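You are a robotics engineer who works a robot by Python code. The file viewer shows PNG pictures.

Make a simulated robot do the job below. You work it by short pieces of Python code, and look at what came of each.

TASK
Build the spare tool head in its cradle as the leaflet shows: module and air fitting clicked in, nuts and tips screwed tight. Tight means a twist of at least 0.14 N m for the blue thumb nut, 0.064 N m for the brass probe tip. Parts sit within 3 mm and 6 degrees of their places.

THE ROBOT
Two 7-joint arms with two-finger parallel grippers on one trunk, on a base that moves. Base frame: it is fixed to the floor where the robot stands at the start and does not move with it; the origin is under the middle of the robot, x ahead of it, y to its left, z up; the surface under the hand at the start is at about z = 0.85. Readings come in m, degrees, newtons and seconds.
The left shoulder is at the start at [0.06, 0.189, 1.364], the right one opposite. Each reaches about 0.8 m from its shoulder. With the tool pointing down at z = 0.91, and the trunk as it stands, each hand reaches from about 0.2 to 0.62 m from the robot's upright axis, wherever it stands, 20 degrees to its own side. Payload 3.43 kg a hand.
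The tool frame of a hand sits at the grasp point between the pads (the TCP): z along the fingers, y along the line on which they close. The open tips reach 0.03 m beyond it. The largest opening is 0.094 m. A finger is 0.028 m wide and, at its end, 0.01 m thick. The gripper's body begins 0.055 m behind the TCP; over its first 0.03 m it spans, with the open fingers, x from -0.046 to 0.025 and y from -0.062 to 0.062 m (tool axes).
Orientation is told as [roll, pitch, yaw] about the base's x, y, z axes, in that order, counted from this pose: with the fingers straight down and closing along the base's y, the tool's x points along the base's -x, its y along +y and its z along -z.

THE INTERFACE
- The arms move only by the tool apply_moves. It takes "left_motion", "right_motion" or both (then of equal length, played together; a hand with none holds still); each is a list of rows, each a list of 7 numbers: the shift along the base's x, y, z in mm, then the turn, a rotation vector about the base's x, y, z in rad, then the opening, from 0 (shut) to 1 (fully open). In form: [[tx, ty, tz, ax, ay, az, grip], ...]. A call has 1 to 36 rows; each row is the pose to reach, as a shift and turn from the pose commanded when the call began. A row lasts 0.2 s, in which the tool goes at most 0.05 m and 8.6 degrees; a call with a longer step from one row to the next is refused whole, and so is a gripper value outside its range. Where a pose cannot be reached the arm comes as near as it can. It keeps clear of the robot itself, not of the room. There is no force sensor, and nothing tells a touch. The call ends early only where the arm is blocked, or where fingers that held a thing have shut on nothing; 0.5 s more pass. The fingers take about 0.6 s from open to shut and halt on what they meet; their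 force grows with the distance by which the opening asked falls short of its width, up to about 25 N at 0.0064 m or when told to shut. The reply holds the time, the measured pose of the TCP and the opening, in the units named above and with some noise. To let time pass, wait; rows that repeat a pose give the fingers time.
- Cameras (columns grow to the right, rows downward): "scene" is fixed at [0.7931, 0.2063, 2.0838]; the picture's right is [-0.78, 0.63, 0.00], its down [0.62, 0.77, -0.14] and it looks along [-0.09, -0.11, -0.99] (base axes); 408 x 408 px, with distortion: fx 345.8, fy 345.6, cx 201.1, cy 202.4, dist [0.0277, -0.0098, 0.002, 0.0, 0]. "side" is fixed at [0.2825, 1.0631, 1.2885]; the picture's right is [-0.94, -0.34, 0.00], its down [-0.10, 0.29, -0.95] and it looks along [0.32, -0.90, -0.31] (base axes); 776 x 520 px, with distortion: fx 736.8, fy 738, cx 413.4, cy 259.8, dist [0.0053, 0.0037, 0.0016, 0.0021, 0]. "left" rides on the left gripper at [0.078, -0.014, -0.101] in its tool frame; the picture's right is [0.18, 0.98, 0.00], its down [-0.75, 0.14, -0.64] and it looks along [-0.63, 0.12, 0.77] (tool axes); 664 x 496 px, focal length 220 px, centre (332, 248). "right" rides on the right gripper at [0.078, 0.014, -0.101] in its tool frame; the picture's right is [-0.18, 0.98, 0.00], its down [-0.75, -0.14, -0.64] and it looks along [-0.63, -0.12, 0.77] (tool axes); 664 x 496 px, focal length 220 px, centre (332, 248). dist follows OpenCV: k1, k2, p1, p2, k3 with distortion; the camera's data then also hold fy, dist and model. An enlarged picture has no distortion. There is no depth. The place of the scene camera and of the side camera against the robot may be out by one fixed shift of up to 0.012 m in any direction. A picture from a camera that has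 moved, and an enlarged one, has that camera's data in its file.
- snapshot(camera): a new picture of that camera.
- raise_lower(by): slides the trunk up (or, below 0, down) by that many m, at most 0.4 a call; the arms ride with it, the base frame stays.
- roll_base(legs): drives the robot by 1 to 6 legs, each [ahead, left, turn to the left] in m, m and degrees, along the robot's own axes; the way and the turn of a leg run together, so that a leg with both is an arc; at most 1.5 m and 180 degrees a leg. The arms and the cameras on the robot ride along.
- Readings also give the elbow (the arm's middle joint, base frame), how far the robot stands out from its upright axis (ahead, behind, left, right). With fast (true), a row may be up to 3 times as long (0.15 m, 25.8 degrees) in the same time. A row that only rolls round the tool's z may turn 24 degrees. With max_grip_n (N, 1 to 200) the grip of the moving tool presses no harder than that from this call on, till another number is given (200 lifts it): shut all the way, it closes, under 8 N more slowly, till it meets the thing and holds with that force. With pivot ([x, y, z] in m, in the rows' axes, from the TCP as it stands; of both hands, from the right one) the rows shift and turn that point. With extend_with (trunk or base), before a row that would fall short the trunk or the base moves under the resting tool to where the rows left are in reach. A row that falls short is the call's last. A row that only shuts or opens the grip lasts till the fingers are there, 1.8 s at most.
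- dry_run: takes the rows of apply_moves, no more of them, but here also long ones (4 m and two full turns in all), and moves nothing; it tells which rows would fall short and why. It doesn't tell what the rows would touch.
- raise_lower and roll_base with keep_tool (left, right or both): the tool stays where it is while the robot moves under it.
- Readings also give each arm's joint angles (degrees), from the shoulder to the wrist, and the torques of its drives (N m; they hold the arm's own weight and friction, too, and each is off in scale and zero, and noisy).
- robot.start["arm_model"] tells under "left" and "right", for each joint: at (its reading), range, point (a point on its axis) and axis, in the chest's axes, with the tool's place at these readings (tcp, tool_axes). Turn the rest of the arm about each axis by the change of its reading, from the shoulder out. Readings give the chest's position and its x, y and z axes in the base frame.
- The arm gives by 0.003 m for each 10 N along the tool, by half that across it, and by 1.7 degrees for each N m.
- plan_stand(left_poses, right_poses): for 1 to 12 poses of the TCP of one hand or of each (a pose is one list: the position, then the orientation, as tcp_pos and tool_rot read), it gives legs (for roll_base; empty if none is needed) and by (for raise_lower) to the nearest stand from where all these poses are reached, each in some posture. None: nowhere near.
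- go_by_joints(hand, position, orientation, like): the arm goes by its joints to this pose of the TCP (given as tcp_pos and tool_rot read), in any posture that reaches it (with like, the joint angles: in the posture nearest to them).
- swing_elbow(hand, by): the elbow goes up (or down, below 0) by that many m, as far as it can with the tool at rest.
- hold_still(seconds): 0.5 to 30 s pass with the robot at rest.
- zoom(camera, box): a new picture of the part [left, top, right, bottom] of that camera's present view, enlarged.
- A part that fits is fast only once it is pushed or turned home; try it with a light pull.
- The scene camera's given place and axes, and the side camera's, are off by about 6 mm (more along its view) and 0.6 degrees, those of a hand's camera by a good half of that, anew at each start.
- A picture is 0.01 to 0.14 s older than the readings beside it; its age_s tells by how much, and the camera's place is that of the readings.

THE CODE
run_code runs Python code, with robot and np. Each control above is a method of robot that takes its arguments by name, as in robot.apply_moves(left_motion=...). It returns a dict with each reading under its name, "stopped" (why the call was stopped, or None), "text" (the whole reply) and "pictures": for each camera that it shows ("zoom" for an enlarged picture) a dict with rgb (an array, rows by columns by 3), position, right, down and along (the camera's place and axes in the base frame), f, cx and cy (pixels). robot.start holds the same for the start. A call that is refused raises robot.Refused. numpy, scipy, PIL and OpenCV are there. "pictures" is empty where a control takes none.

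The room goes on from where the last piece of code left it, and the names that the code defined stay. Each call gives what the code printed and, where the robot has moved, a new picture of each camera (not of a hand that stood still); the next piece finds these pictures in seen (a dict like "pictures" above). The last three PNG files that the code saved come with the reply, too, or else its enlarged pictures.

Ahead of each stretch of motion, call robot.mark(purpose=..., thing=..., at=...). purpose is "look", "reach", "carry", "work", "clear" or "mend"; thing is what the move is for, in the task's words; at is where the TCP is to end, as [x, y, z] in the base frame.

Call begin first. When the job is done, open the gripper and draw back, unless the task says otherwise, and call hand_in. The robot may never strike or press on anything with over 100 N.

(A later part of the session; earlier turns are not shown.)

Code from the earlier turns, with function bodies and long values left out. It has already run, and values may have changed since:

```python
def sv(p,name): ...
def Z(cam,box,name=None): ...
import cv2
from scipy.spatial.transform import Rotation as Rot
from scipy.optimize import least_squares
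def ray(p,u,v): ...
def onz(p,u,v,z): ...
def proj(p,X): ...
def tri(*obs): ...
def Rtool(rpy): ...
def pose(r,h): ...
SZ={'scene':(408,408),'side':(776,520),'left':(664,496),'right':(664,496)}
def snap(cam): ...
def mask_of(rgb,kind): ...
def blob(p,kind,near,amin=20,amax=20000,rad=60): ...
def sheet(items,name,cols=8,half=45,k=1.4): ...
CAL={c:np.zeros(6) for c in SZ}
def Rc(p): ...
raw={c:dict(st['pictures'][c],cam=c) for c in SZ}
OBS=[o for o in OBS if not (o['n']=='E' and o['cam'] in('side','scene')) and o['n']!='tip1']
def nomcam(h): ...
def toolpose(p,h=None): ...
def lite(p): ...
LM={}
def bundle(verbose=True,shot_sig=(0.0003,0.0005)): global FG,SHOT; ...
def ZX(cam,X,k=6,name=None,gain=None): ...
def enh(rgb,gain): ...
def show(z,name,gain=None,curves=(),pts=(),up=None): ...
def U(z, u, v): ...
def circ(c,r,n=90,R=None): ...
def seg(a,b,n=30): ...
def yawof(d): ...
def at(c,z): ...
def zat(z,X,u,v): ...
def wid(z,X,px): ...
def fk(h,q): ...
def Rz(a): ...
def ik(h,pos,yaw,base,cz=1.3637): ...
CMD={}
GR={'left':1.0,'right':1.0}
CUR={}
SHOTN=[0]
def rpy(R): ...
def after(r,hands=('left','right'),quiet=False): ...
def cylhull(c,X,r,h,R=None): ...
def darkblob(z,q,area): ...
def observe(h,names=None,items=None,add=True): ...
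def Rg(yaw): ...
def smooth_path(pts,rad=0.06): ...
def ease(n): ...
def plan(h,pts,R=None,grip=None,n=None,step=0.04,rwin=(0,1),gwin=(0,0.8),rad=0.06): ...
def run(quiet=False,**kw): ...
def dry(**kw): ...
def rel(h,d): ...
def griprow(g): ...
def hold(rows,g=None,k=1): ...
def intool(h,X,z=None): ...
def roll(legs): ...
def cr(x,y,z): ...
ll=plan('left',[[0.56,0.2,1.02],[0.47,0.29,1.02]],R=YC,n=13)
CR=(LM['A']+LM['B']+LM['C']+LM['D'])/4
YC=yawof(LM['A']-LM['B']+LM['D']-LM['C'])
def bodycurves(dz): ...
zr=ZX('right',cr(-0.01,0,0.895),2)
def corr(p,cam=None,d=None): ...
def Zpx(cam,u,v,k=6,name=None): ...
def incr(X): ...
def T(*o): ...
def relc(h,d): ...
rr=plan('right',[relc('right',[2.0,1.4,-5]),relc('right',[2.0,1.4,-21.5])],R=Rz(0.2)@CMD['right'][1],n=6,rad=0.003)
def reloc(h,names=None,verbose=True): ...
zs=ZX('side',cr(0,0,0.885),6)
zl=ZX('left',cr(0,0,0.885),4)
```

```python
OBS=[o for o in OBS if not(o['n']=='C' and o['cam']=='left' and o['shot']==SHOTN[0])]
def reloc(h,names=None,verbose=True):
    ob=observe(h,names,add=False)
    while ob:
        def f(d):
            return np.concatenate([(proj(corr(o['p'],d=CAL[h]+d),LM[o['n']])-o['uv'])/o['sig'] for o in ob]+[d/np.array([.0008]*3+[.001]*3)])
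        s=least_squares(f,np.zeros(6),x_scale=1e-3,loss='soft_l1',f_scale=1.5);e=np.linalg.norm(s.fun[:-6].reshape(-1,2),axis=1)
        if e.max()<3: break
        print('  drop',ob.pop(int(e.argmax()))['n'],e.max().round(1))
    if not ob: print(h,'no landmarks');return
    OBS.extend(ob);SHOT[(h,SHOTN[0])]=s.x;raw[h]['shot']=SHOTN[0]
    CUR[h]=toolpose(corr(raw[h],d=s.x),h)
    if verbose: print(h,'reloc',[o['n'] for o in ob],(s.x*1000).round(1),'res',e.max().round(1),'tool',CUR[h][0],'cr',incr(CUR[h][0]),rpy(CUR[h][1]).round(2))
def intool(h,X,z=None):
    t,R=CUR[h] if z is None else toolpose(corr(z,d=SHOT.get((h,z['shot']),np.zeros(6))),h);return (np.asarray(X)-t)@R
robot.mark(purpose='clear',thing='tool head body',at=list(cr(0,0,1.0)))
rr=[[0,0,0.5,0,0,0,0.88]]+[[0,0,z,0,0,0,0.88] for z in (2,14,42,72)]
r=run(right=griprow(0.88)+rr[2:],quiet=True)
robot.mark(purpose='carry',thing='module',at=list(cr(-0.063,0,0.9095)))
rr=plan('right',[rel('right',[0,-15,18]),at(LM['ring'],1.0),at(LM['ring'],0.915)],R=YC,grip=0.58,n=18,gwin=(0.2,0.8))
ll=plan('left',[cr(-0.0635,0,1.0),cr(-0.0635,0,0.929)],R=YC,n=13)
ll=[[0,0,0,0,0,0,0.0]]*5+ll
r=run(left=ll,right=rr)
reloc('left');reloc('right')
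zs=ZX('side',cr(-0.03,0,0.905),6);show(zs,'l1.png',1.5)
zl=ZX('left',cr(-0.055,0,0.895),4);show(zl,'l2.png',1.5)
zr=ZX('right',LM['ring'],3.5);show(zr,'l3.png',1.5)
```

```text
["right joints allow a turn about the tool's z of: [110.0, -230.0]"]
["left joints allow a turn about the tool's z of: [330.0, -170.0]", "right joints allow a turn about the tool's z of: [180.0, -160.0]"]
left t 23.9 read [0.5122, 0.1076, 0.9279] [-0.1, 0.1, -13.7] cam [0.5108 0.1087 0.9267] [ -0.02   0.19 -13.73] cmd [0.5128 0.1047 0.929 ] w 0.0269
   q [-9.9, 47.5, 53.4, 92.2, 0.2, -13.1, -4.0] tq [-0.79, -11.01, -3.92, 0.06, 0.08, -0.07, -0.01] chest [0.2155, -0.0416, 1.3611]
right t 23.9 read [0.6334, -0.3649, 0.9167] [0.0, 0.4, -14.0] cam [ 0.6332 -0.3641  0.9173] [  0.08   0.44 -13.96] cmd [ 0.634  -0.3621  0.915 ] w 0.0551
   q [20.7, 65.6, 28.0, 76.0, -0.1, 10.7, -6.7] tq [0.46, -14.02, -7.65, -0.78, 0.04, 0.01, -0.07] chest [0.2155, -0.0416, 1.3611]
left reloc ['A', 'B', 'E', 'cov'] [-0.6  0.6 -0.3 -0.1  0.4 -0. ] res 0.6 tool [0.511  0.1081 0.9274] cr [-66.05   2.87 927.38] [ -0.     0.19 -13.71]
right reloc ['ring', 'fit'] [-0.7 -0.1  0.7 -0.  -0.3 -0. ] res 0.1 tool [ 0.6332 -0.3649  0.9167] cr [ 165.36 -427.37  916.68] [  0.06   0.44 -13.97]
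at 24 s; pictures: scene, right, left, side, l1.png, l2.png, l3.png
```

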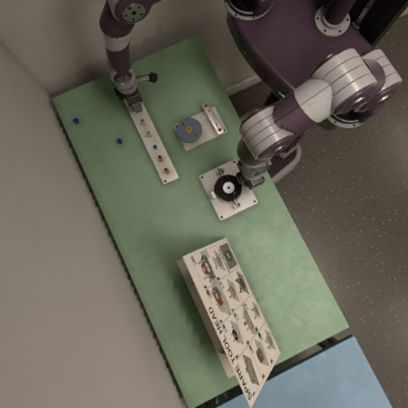

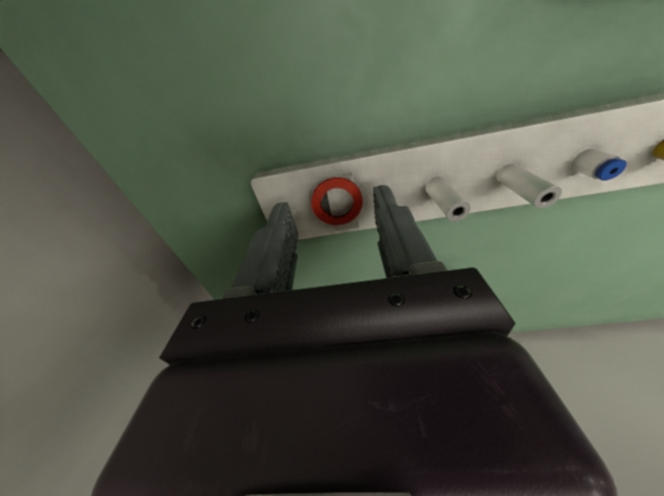

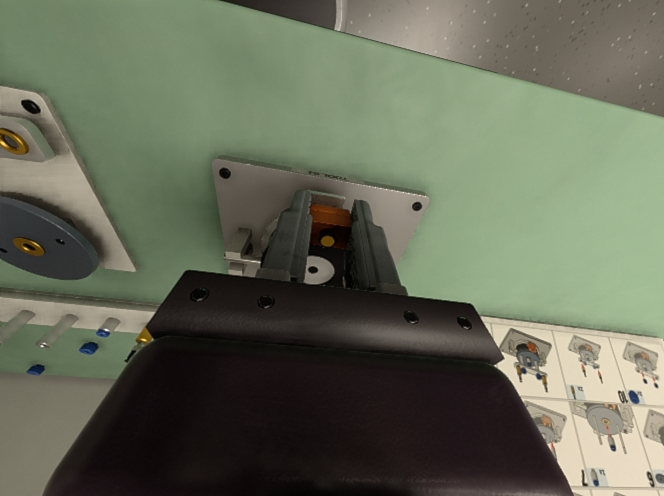

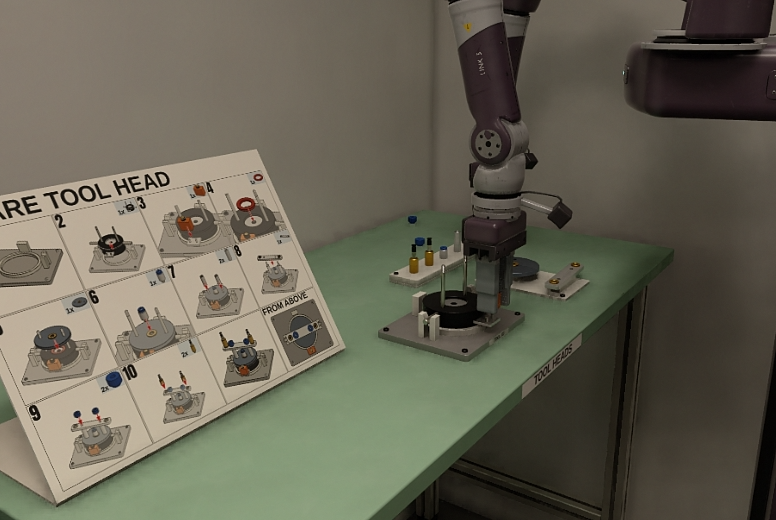

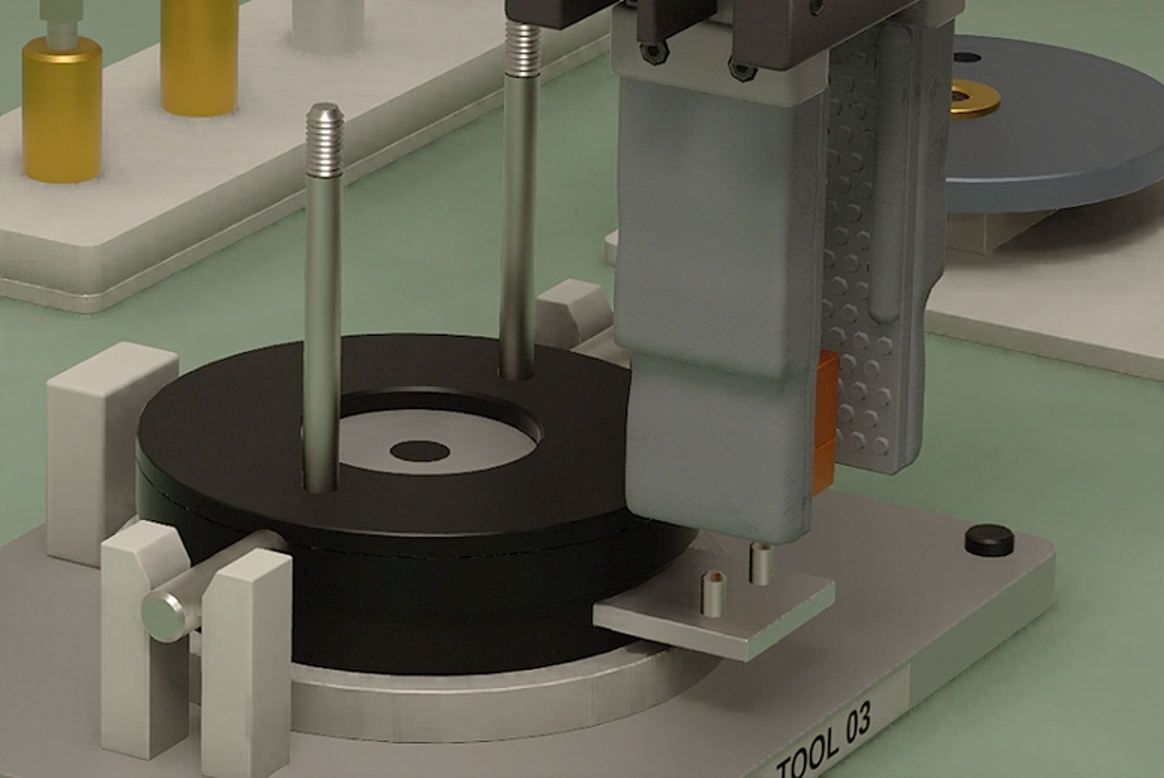

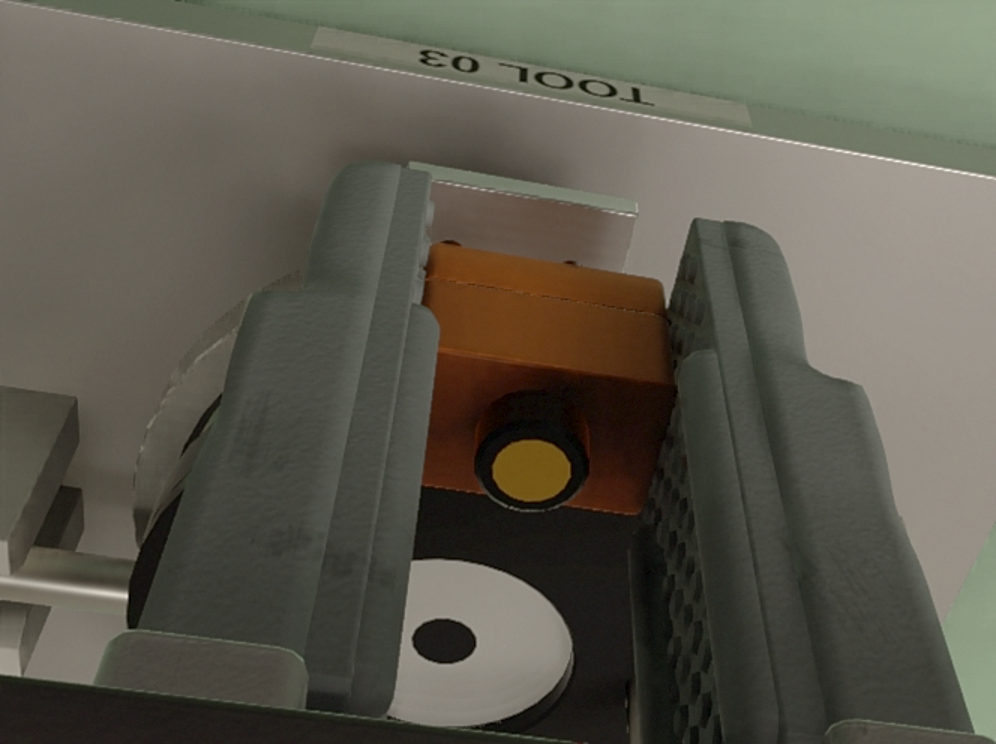

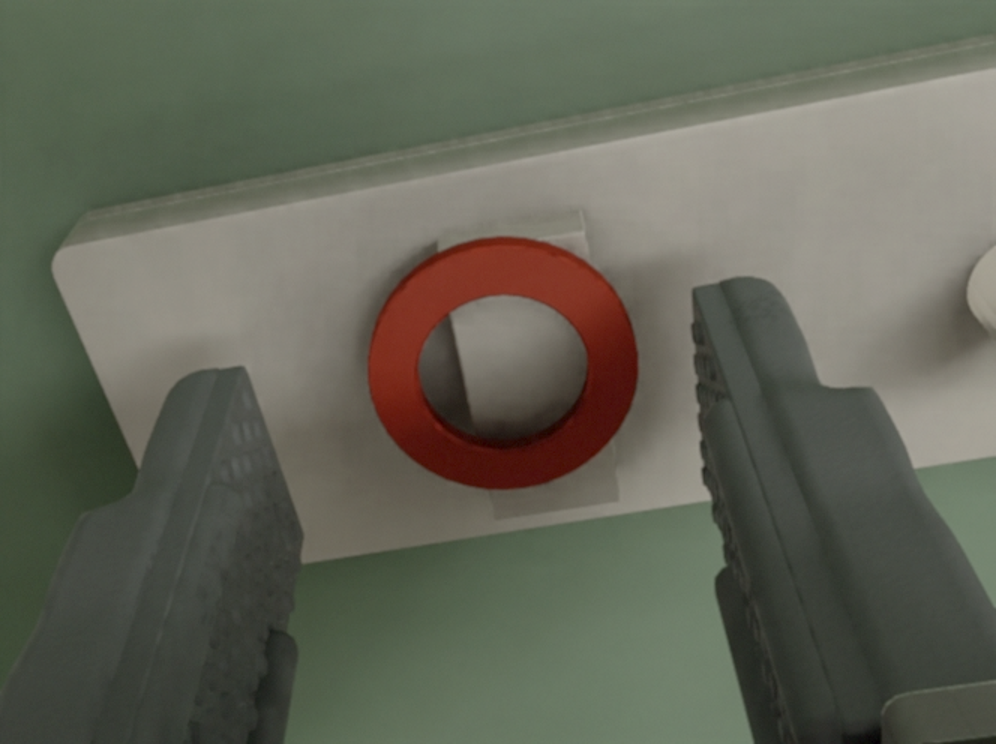

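```python
print('hole');H=T((zs,419,451),(zl,444,640.5))
print('shelf corner');T((zs,748,642),(zl,637,214));T((zs,835,581),(zl,408,174))
for uv in [(713.5,612),(761.5,580)]: print('pin',incr(onz(*U(zs,*uv),0.876)))
def boxcurves(c,R,hx,hy,hz):
    out=[]
    for a in(1,-1):
        for b in(1,-1):
            out+=[seg(c+R@[a*hx,b*hy,-hz],c+R@[a*hx,b*hy,hz],25),seg(c+R@[a*hx,-hy,b*hz],c+R@[a*hx,hy,b*hz],25),seg(c+R@[-hx,a*hy,b*hz],c+R@[hx,a*hy,b*hz],25)]
    return out
def fingercurves(h,w):
    t,R=CUR[h];out=[]
    for s in(1,-1): out+=boxcurves(t+R@[0,s*(w/2+0.0008+0.0046),0.02],R,0.014,0.0046,0.01)
    return out
t,R=CUR['left']
kn=intool('left',onz(*U(zl,531.5,470),t[2]-0.0041));print(kn)
mc=t+R@[kn[0],kn[1],0.0217]
cv=boxcurves(mc,R,0.009,0.014,0.0118)+fingercurves('left',0.0269)+[circ(cr(-0.059,s*0.008,0.876),0.002,12) for s in(1,-1)]
z1=ZX('side',mc,6);z2=ZX('left',mc,6)
def showc(z,name,X,half,gain=1.5,curves=(),pts=(),up=4):
    c=corr(z);u,v=proj(c,X);H_,W_=z['rgb'].shape[:2];l=int(np.clip(u-half[0],0,max(W_-2*half[0],0)));t_=int(np.clip(v-half[1],0,max(H_-2*half[1],0)))
    y=dict(z,rgb=z['rgb'][t_:t_+2*half[1],l:l+2*half[0]],cx=z['cx']-l,cy=z['cy']-t_);show(y,name,gain,curves,pts,up);return y
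z1=showc(z1,'l1.png',mc-[0,0,0.012],(140,120),1.5,cv);show(z2,'l2.png',1.5,cv)
zt=ZX('scene',cr(0,0,0.89),6);show(zt,'l3.png',1.3,bodycurves(-0.002)[:1]+bodycurves(-0.002)[2:])
print(incr(mc))
```

```text
hole
  cr [  0.25  -0.54 888.06] [0.16, 0.16]
shelf corner
  cr [-68.74  14.55 875.71] [0.11, 0.11]
  cr [-68.95 -14.82 876.06] [0.02, 0.02]
pin [-58.85   7.37 876.  ]
pin [-58.88  -8.78 876.  ]
[-0.0041 -0.0002  0.0041]
[-62.02   2.66 905.66]
at 24 s; pictures: l1.png, l2.png, l3.png
```

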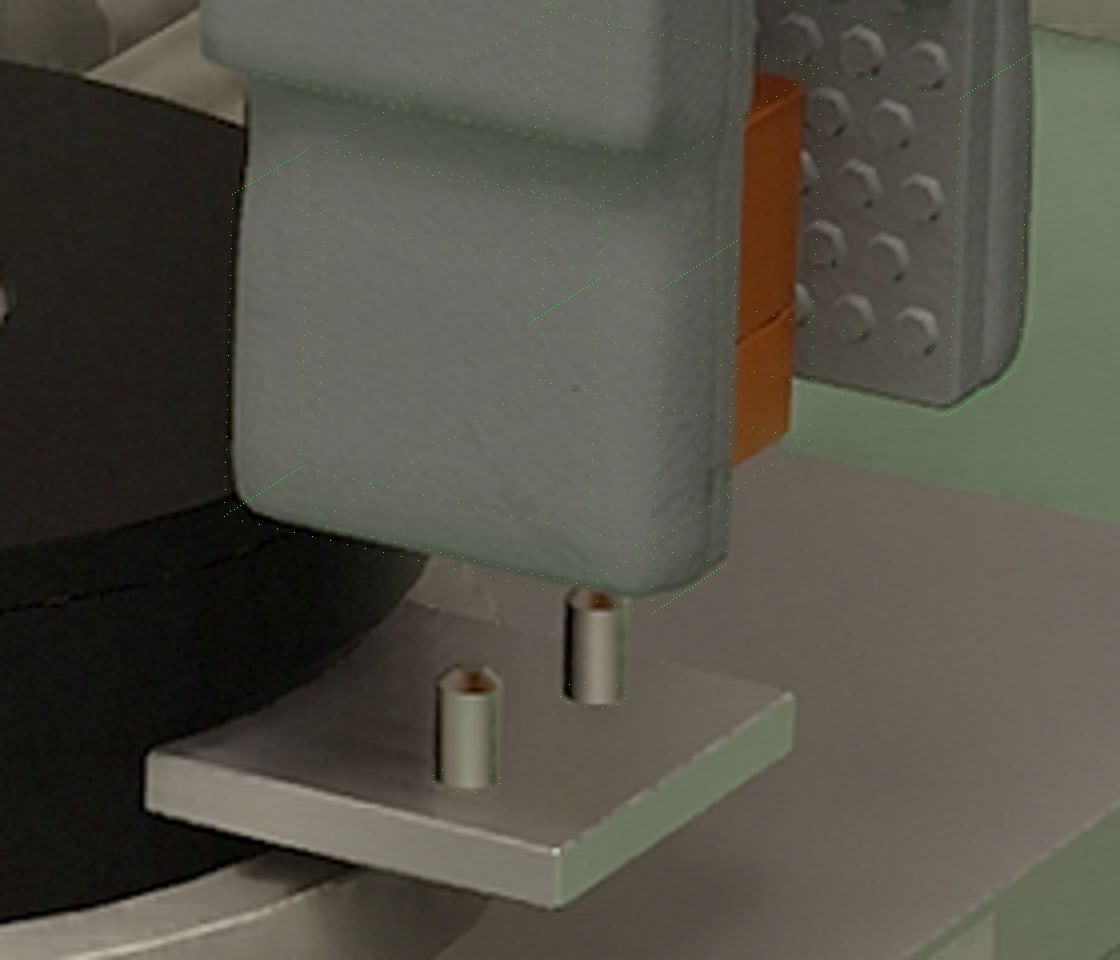

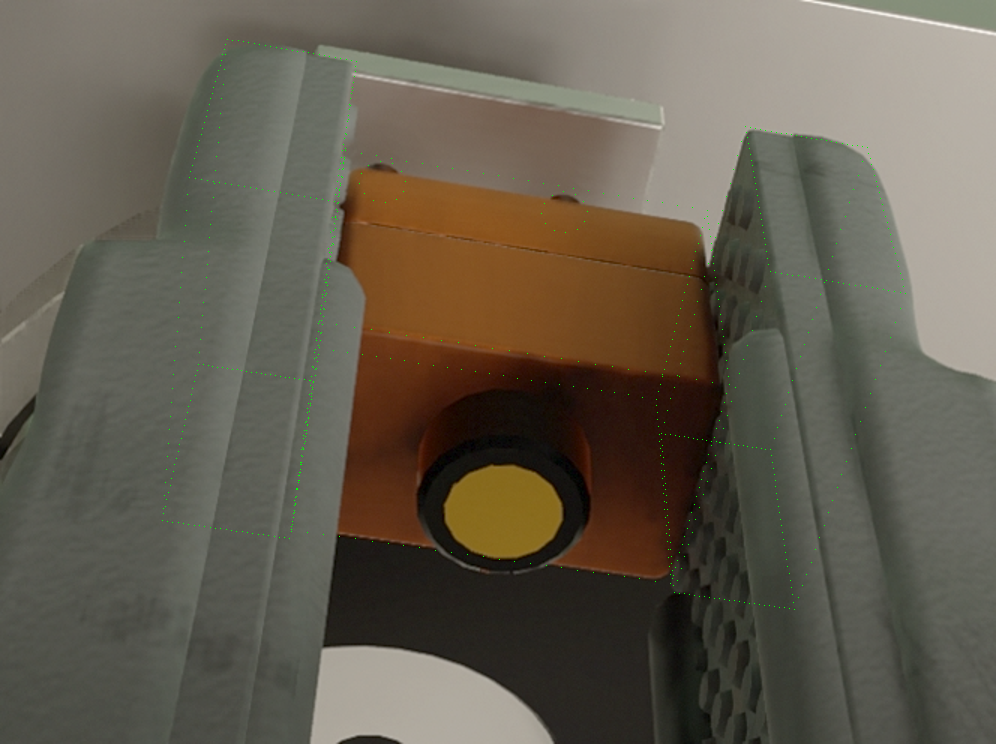

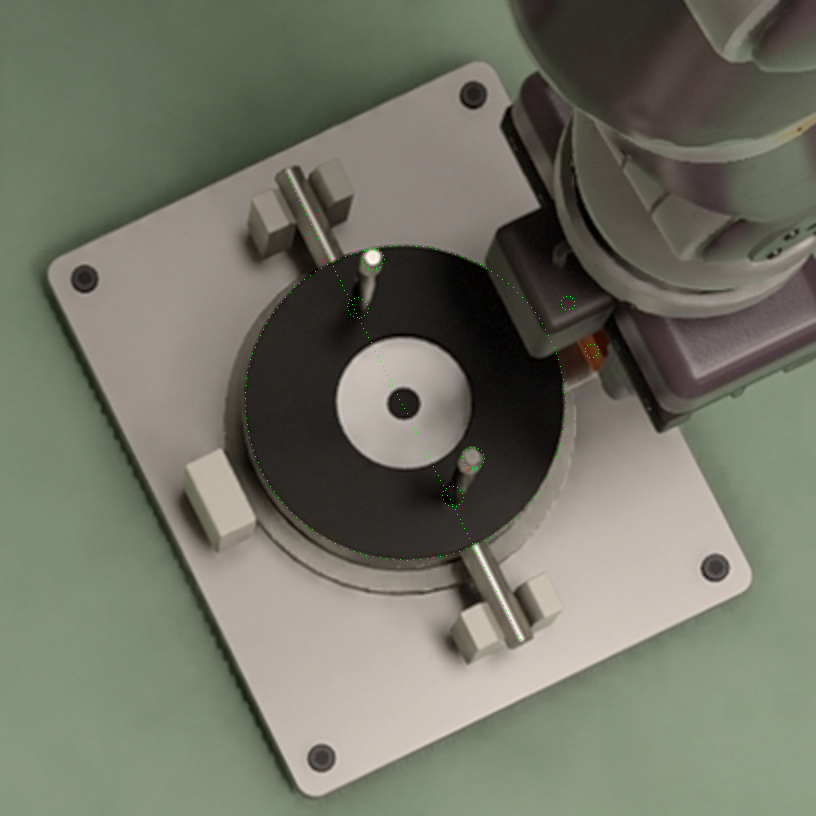

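```python
MT=np.array([-0.004,-0.0002,0.0218])
r=run(left=plan('left',[relc('left',[3.1,-3.05,-9.5])],n=3))
reloc('left')
def modview():
    t,R=CUR['left'];mc=t+R@MT;print('module',incr(mc),'bottom',mc[2]-0.011)
    cv=boxcurves(mc,R,0.009,0.014,0.011)+fingercurves('left',0.0269)
    z1=showc(ZX('side',mc,6),'l1.png',mc-[0,0,0.006],(140,110),1.5,cv);z2=ZX('left',mc,6);show(z2,'l2.png',1.5,cv);return z1,z2
z1,z2=modview()
```

```text
["left joints allow a turn about the tool's z of: [170.0, -170.0]"]
left t 24.8 read [0.5144, 0.1028, 0.9204] [0.0, 0.1, -13.7] cam [0.5142 0.1024 0.9177] [  0.04   0.12 -13.71] cmd [0.5151 0.101  0.9195] w 0.0269
   q [-10.8, 49.7, 53.0, 90.0, 0.3, -12.7, -3.1] tq [-0.16, -11.24, -3.73, 0.04, -0.04, -0.06, 0.06] chest [0.2155, -0.042, 1.3611]
left reloc ['A', 'B', 'E', 'cov'] [ 0.7  0.1 -0.4  0.2  0.8 -0.1] res 0.4 tool [0.5141 0.1032 0.9181] cr [-61.92  -1.14 918.11] [  0.07   0.14 -13.68]
module [-57.98  -1.3  896.3 ] bottom 0.8853029048032776
at 25 s; pictures: scene, left, side, l1.png, l2.png
```

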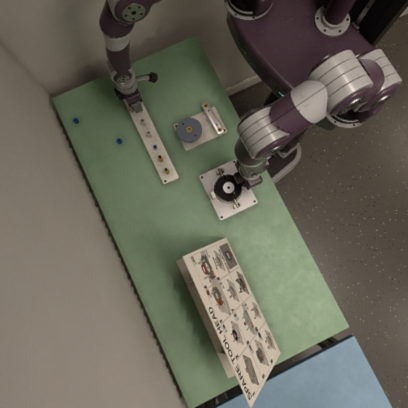

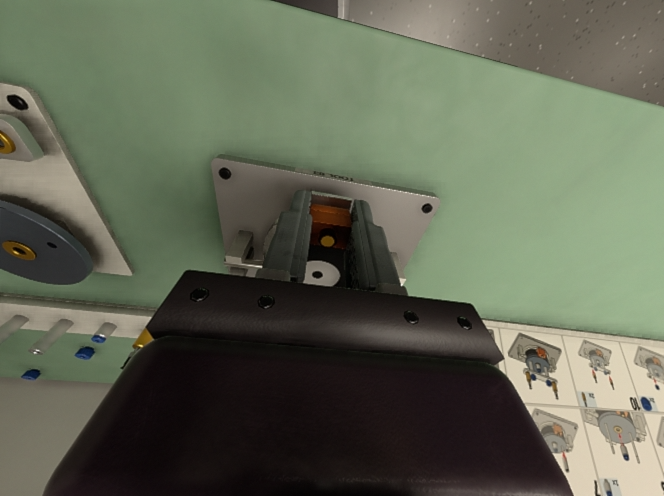

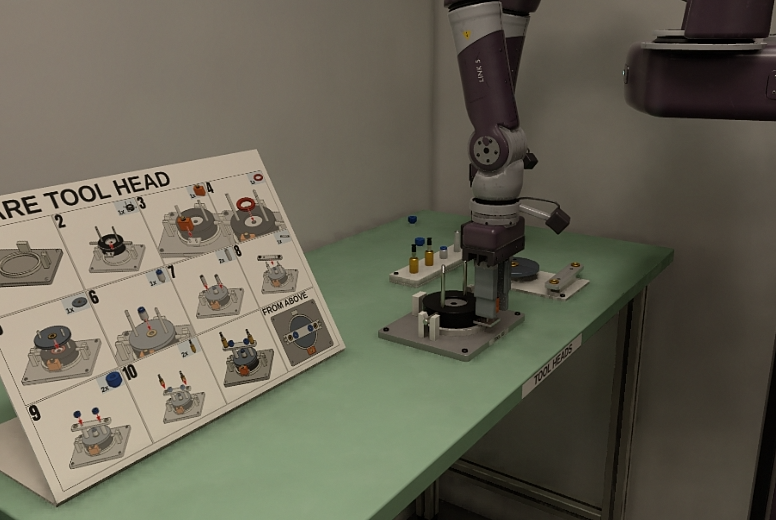

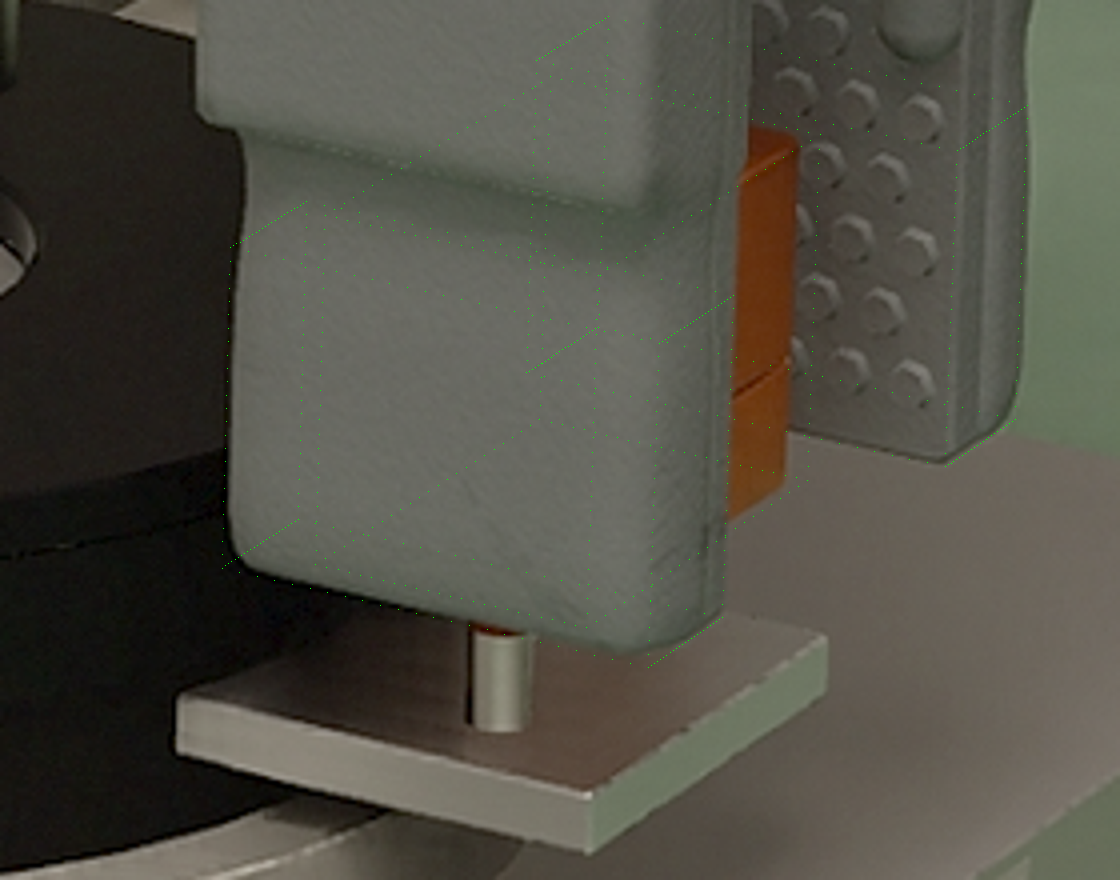

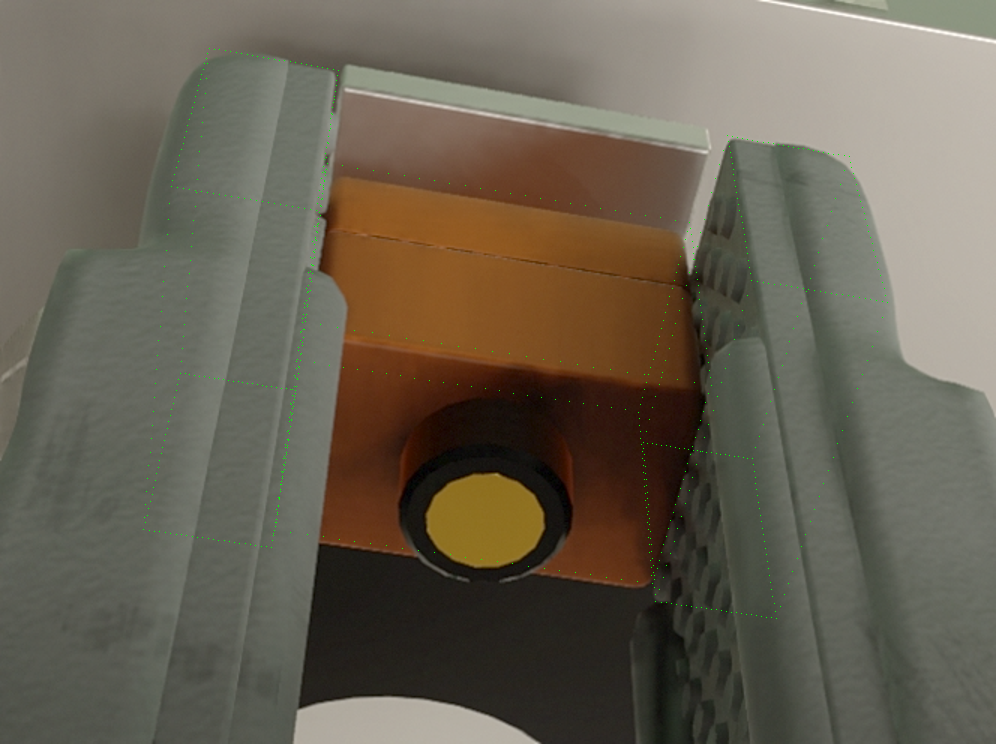

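```python
def rowsc(h,ds,g=None,rv=(0,0,0)):
    return [[*map(float,Rz(YC)@np.array(d,float)),*map(float,rv),float(GR[h] if g is None else g)] for d in ds]
r=run(left=rowsc('left',[(-1.0,1.0,-1),(-1.0,1.0,-2.5),(-1.0,1.0,-5.5)]))
reloc('left');z1,z2=modview()
```

```text
["left joints allow a turn about the tool's z of: [170.0, -170.0]"]
left t 25.8 read [0.5142, 0.1051, 0.9146] [0.0, 0.0, -13.7] cam [0.5131 0.1048 0.9124] [  0.19   0.21 -13.76] cmd [0.5144 0.1022 0.914 ] w 0.0269
   q [-10.4, 50.5, 53.1, 89.3, 0.3, -13.0, -3.5] tq [-0.41, -9.76, -3.48, -0.18, -0.03, 0.03, 0.03] chest [0.2151, -0.042, 1.3612]
left reloc ['A', 'B'] [ 0.1  1.2 -1.4 -0.1  0.3 -0.9] res 0.9 tool [0.5131 0.105  0.9142] cr [-63.32   0.33 914.25] [  0.17   0.2  -13.71]
module [-59.39   0.2  892.44] bottom 0.8814357887326215
at 26 s; pictures: scene, left, side, l1.png, l2.png
```

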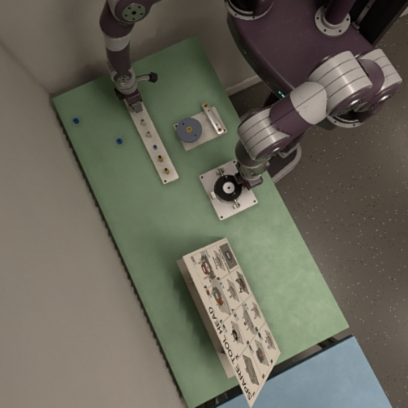

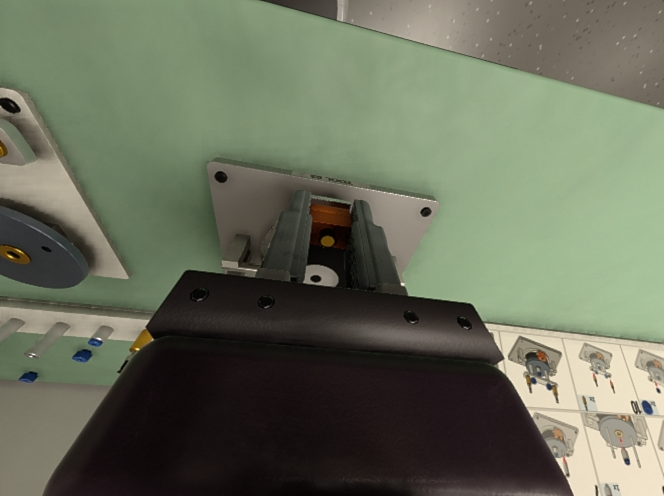

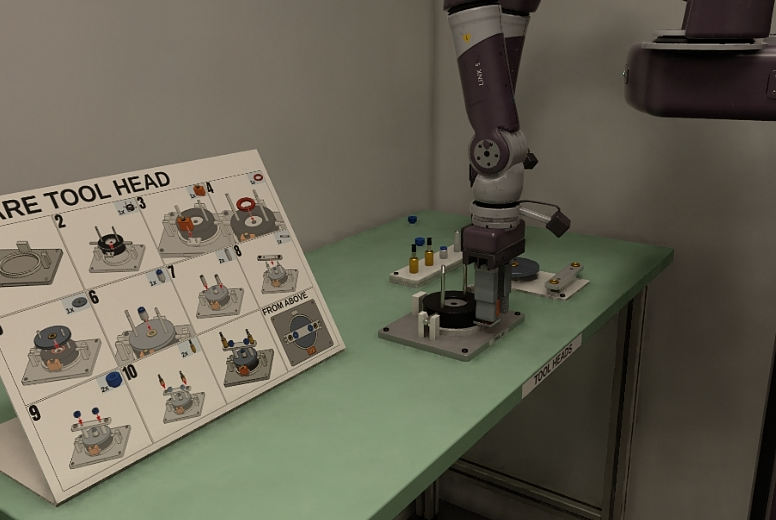

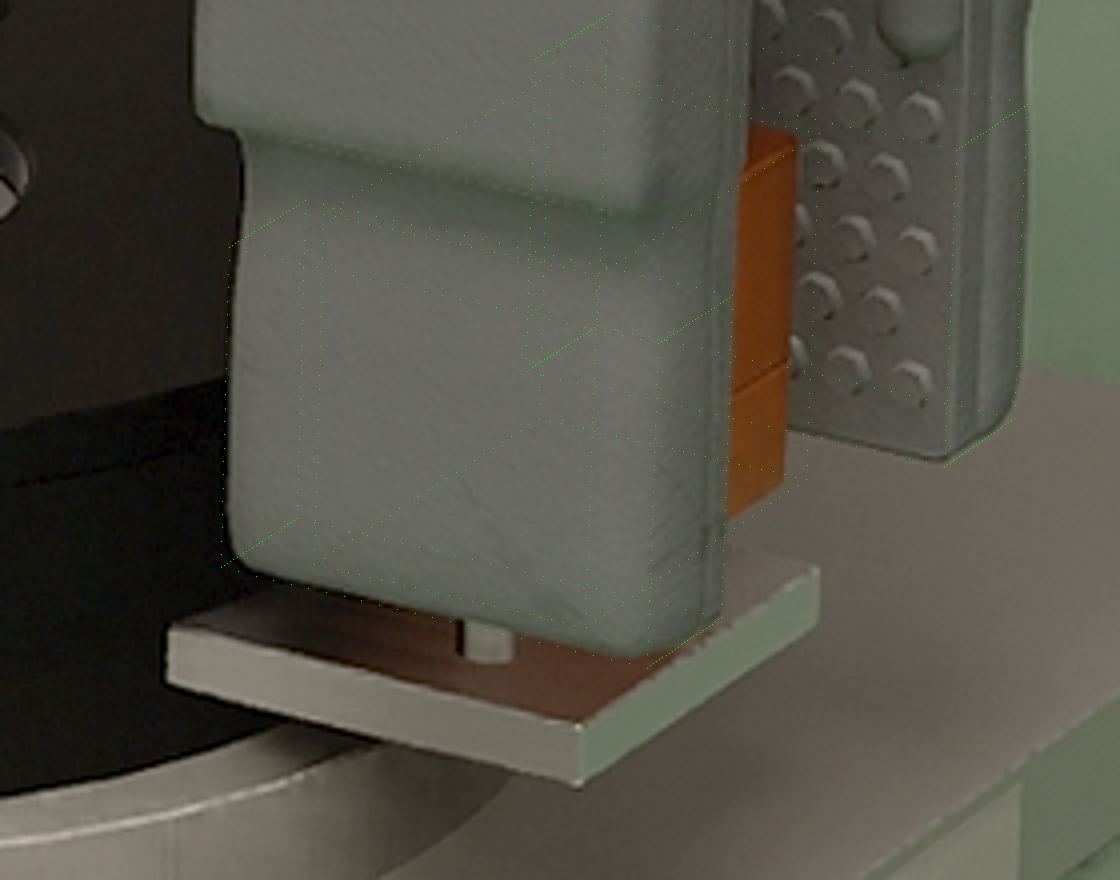

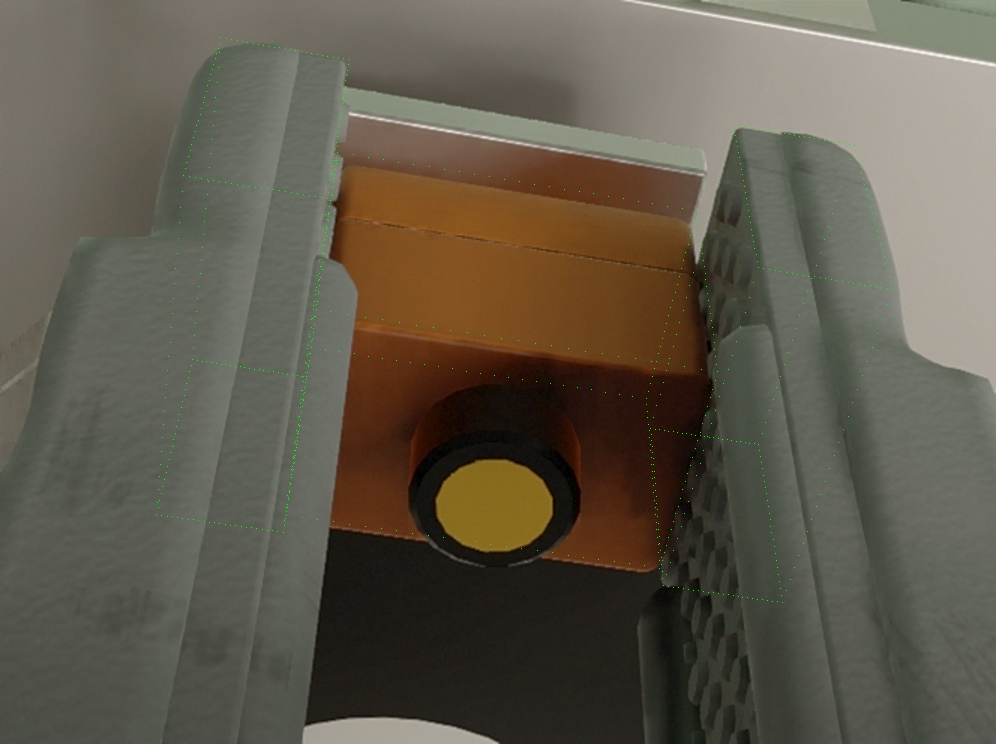

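```python
robot.mark(purpose='work',thing='module',at=list(cr(-0.063,0,0.9088)))
r=run(left=rowsc('left',[(0.4,-0.4,-0.8),(0.4,-0.4,-2.8),(0.4,-0.4,-5),(0.4,-0.4,-6.8)]))
reloc('left');z1,z2=modview()
show(ZX('side',cr(0,0,0.895),6),'l3.png',1.5,bodycurves(-0.002))
```

```text
["left joints allow a turn about the tool's z of: [170.0, -170.0]"]
left t 26.8 read [0.5133, 0.1045, 0.9103] [0.0, 0.0, -13.7] cam [0.5133 0.105  0.9089] [  0.1    0.2  -13.79] cmd [0.5147 0.1017 0.9072] w 0.0269
   q [-10.4, 51.7, 53.0, 88.3, 0.1, -13.1, -3.4] tq [-0.37, -8.73, -3.67, -1.08, -0.07, -0.11, 0.05] chest [0.2153, -0.0408, 1.3619]
left reloc ['A', 'B'] [ 0.  -0.1 -0.2  0.1  0.2 -0.9] res 0.8 tool [0.5131 0.1051 0.9089] cr [-63.3    0.45 908.95] [  0.07   0.2  -13.74]
module [-59.38   0.28 887.14] bottom 0.8761355137141322
at 27 s; pictures: scene, left, side, l1.png, l2.png, l3.png
```

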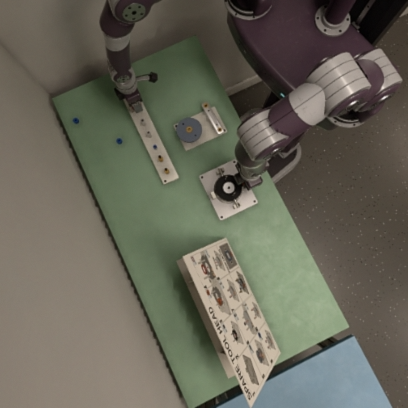

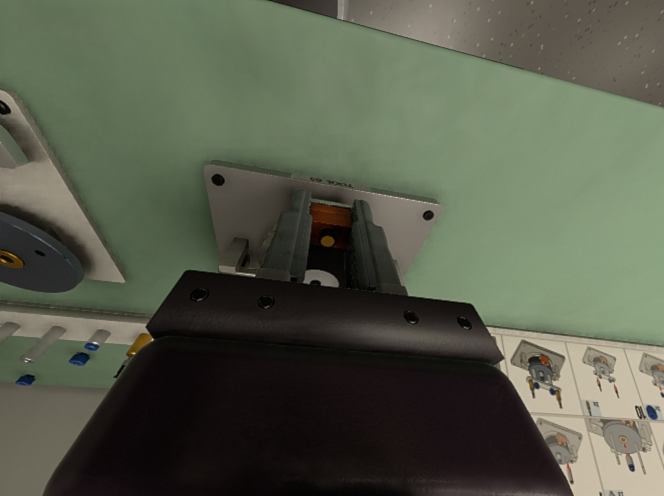

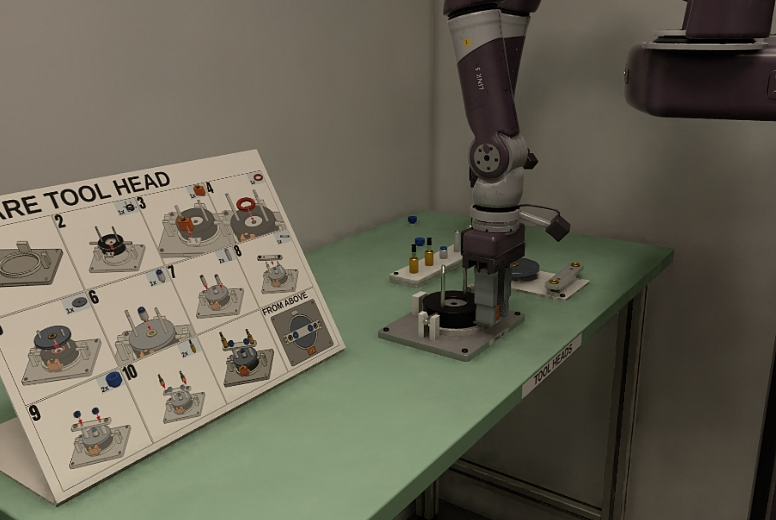

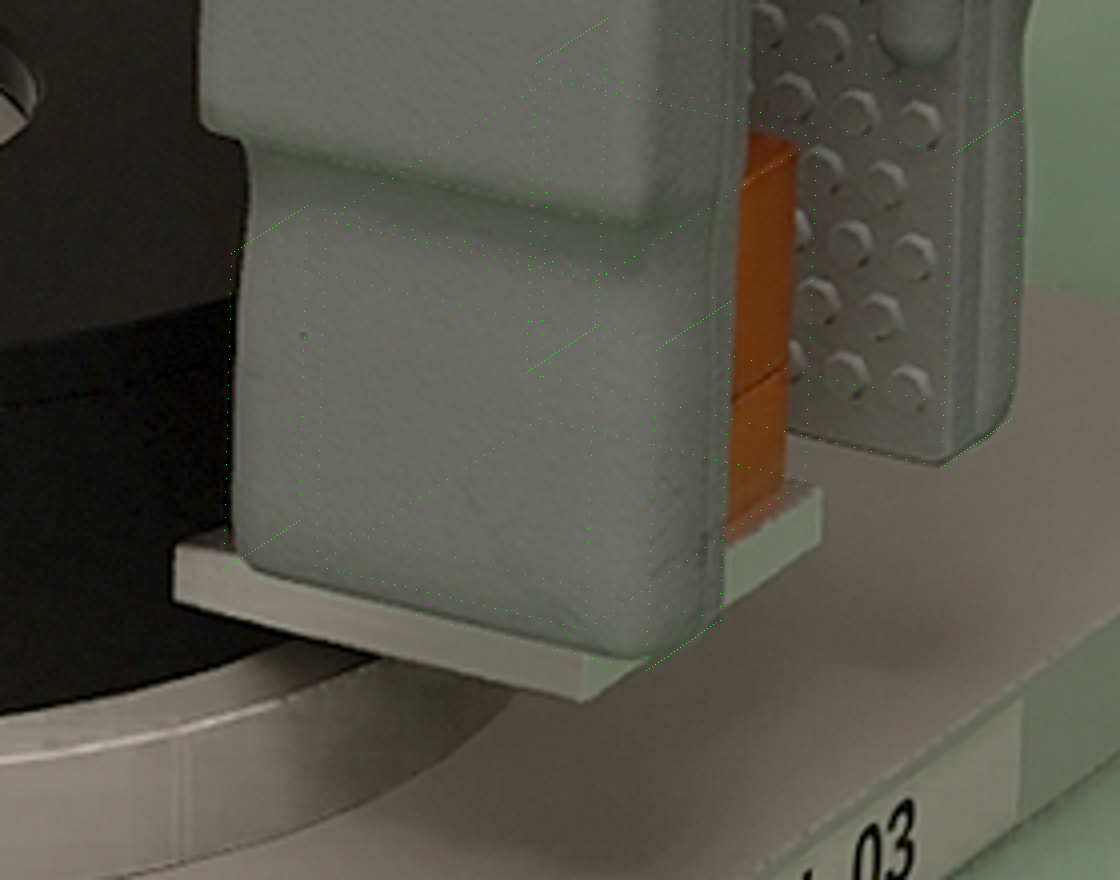

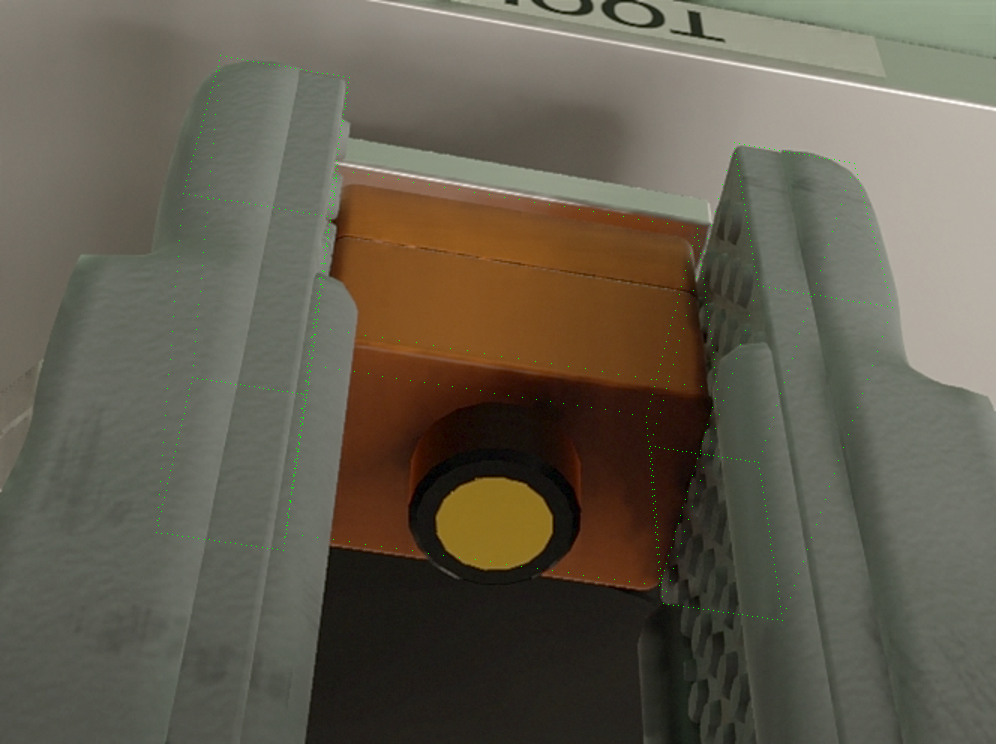

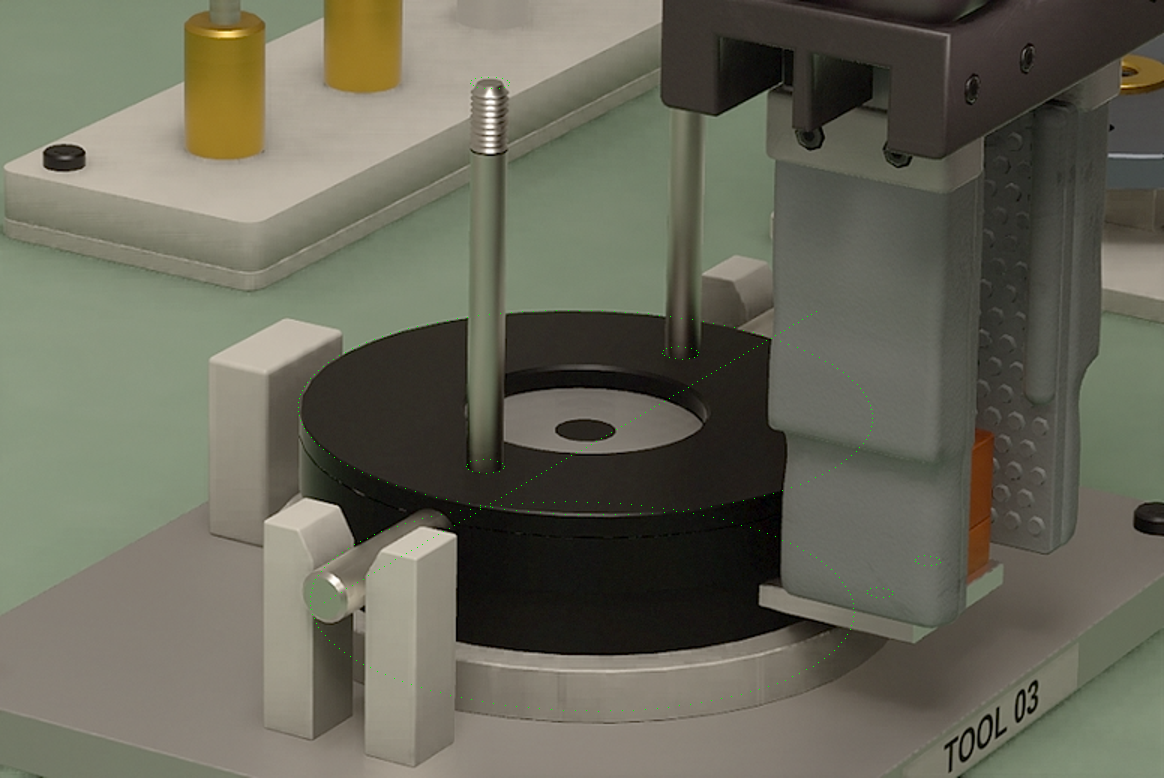

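```python
SBOX=[392,252,521,339]
def sidefix(): p=Z('side',SBOX);p['cam']='side';p['shot']=SHOTN[0];return p
def shift(a,b,X,half=18):
    u,v=np.round(proj(corr(a),X)).astype(int)
    A=cv2.cvtColor(np.asarray(a['rgb']).astype(np.uint8),cv2.COLOR_RGB2GRAY).astype(np.float32);B_=cv2.cvtColor(np.asarray(b['rgb']).astype(np.uint8),cv2.COLOR_RGB2GRAY).astype(np.float32)
    hx,hy=(half,half) if np.isscalar(half) else half
    m=14;t=A[v-hy:v+hy,u-hx:u+hx];w=B_[v-hy-m:v+hy+m,u-hx-m:u+hx+m]
    c=cv2.matchTemplate(w,t,cv2.TM_CCOEFF_NORMED);j,i=np.unravel_index(c.argmax(),c.shape)
    def sub(l,c0,r_): return 0.5*(l-r_)/(l-2*c0+r_)
    du=i-m+(sub(*c[j,i-1:i+2]) if 0<i<2*m else 0);dv=j-m+(sub(*c[j-1:j+2,i]) if 0<j<2*m else 0)
    ca=corr(a);s=1000*((X-ca['position'])@ca['along'])/ca['f']
    return round(float(du*s),2),round(float(-dv*s),2),round(float(c.max()),2)
f0=sidefix()
r=run(left=rowsc('left',[(0,0,-0.8),(0,0,-1.6)]))
f1=sidefix()
PT={'shelf':(cr(-0.046,0.0145,0.874),8),'stud':(cr(0,0.031,0.95),22),'finger':(cr(-0.077,-0.018,0.882),12),'seam':(cr(-0.068,-0.012,0.884),(5,12))}
print({k:shift(f0,f1,*v) for k,v in PT.items()})
```

```text
["left joints allow a turn about the tool's z of: [170.0, -170.0]"]
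left t 27.3 read [0.5132, 0.1045, 0.9102] [-0.1, 0.0, -13.7] cam [0.5132 0.105  0.9088] [  0.07   0.14 -13.78] cmd [0.5147 0.1017 0.9056] w 0.0269
   q [-10.3, 51.8, 53.0, 88.2, 0.0, -13.1, -3.3] tq [-0.56, -7.25, -2.63, -1.32, 0.06, -0.35, -0.03] chest [0.2148, -0.0409, 1.3621]
{'shelf': (-0.01, 0.02, 0.99), 'stud': (0.16, 0.03, 0.97), 'finger': (0.03, -0.05, 0.95), 'seam': (0.0, 0.02, 0.94)}
at 27 s; pictures: scene, side, 288_zoom.png, 292_zoom.png
```

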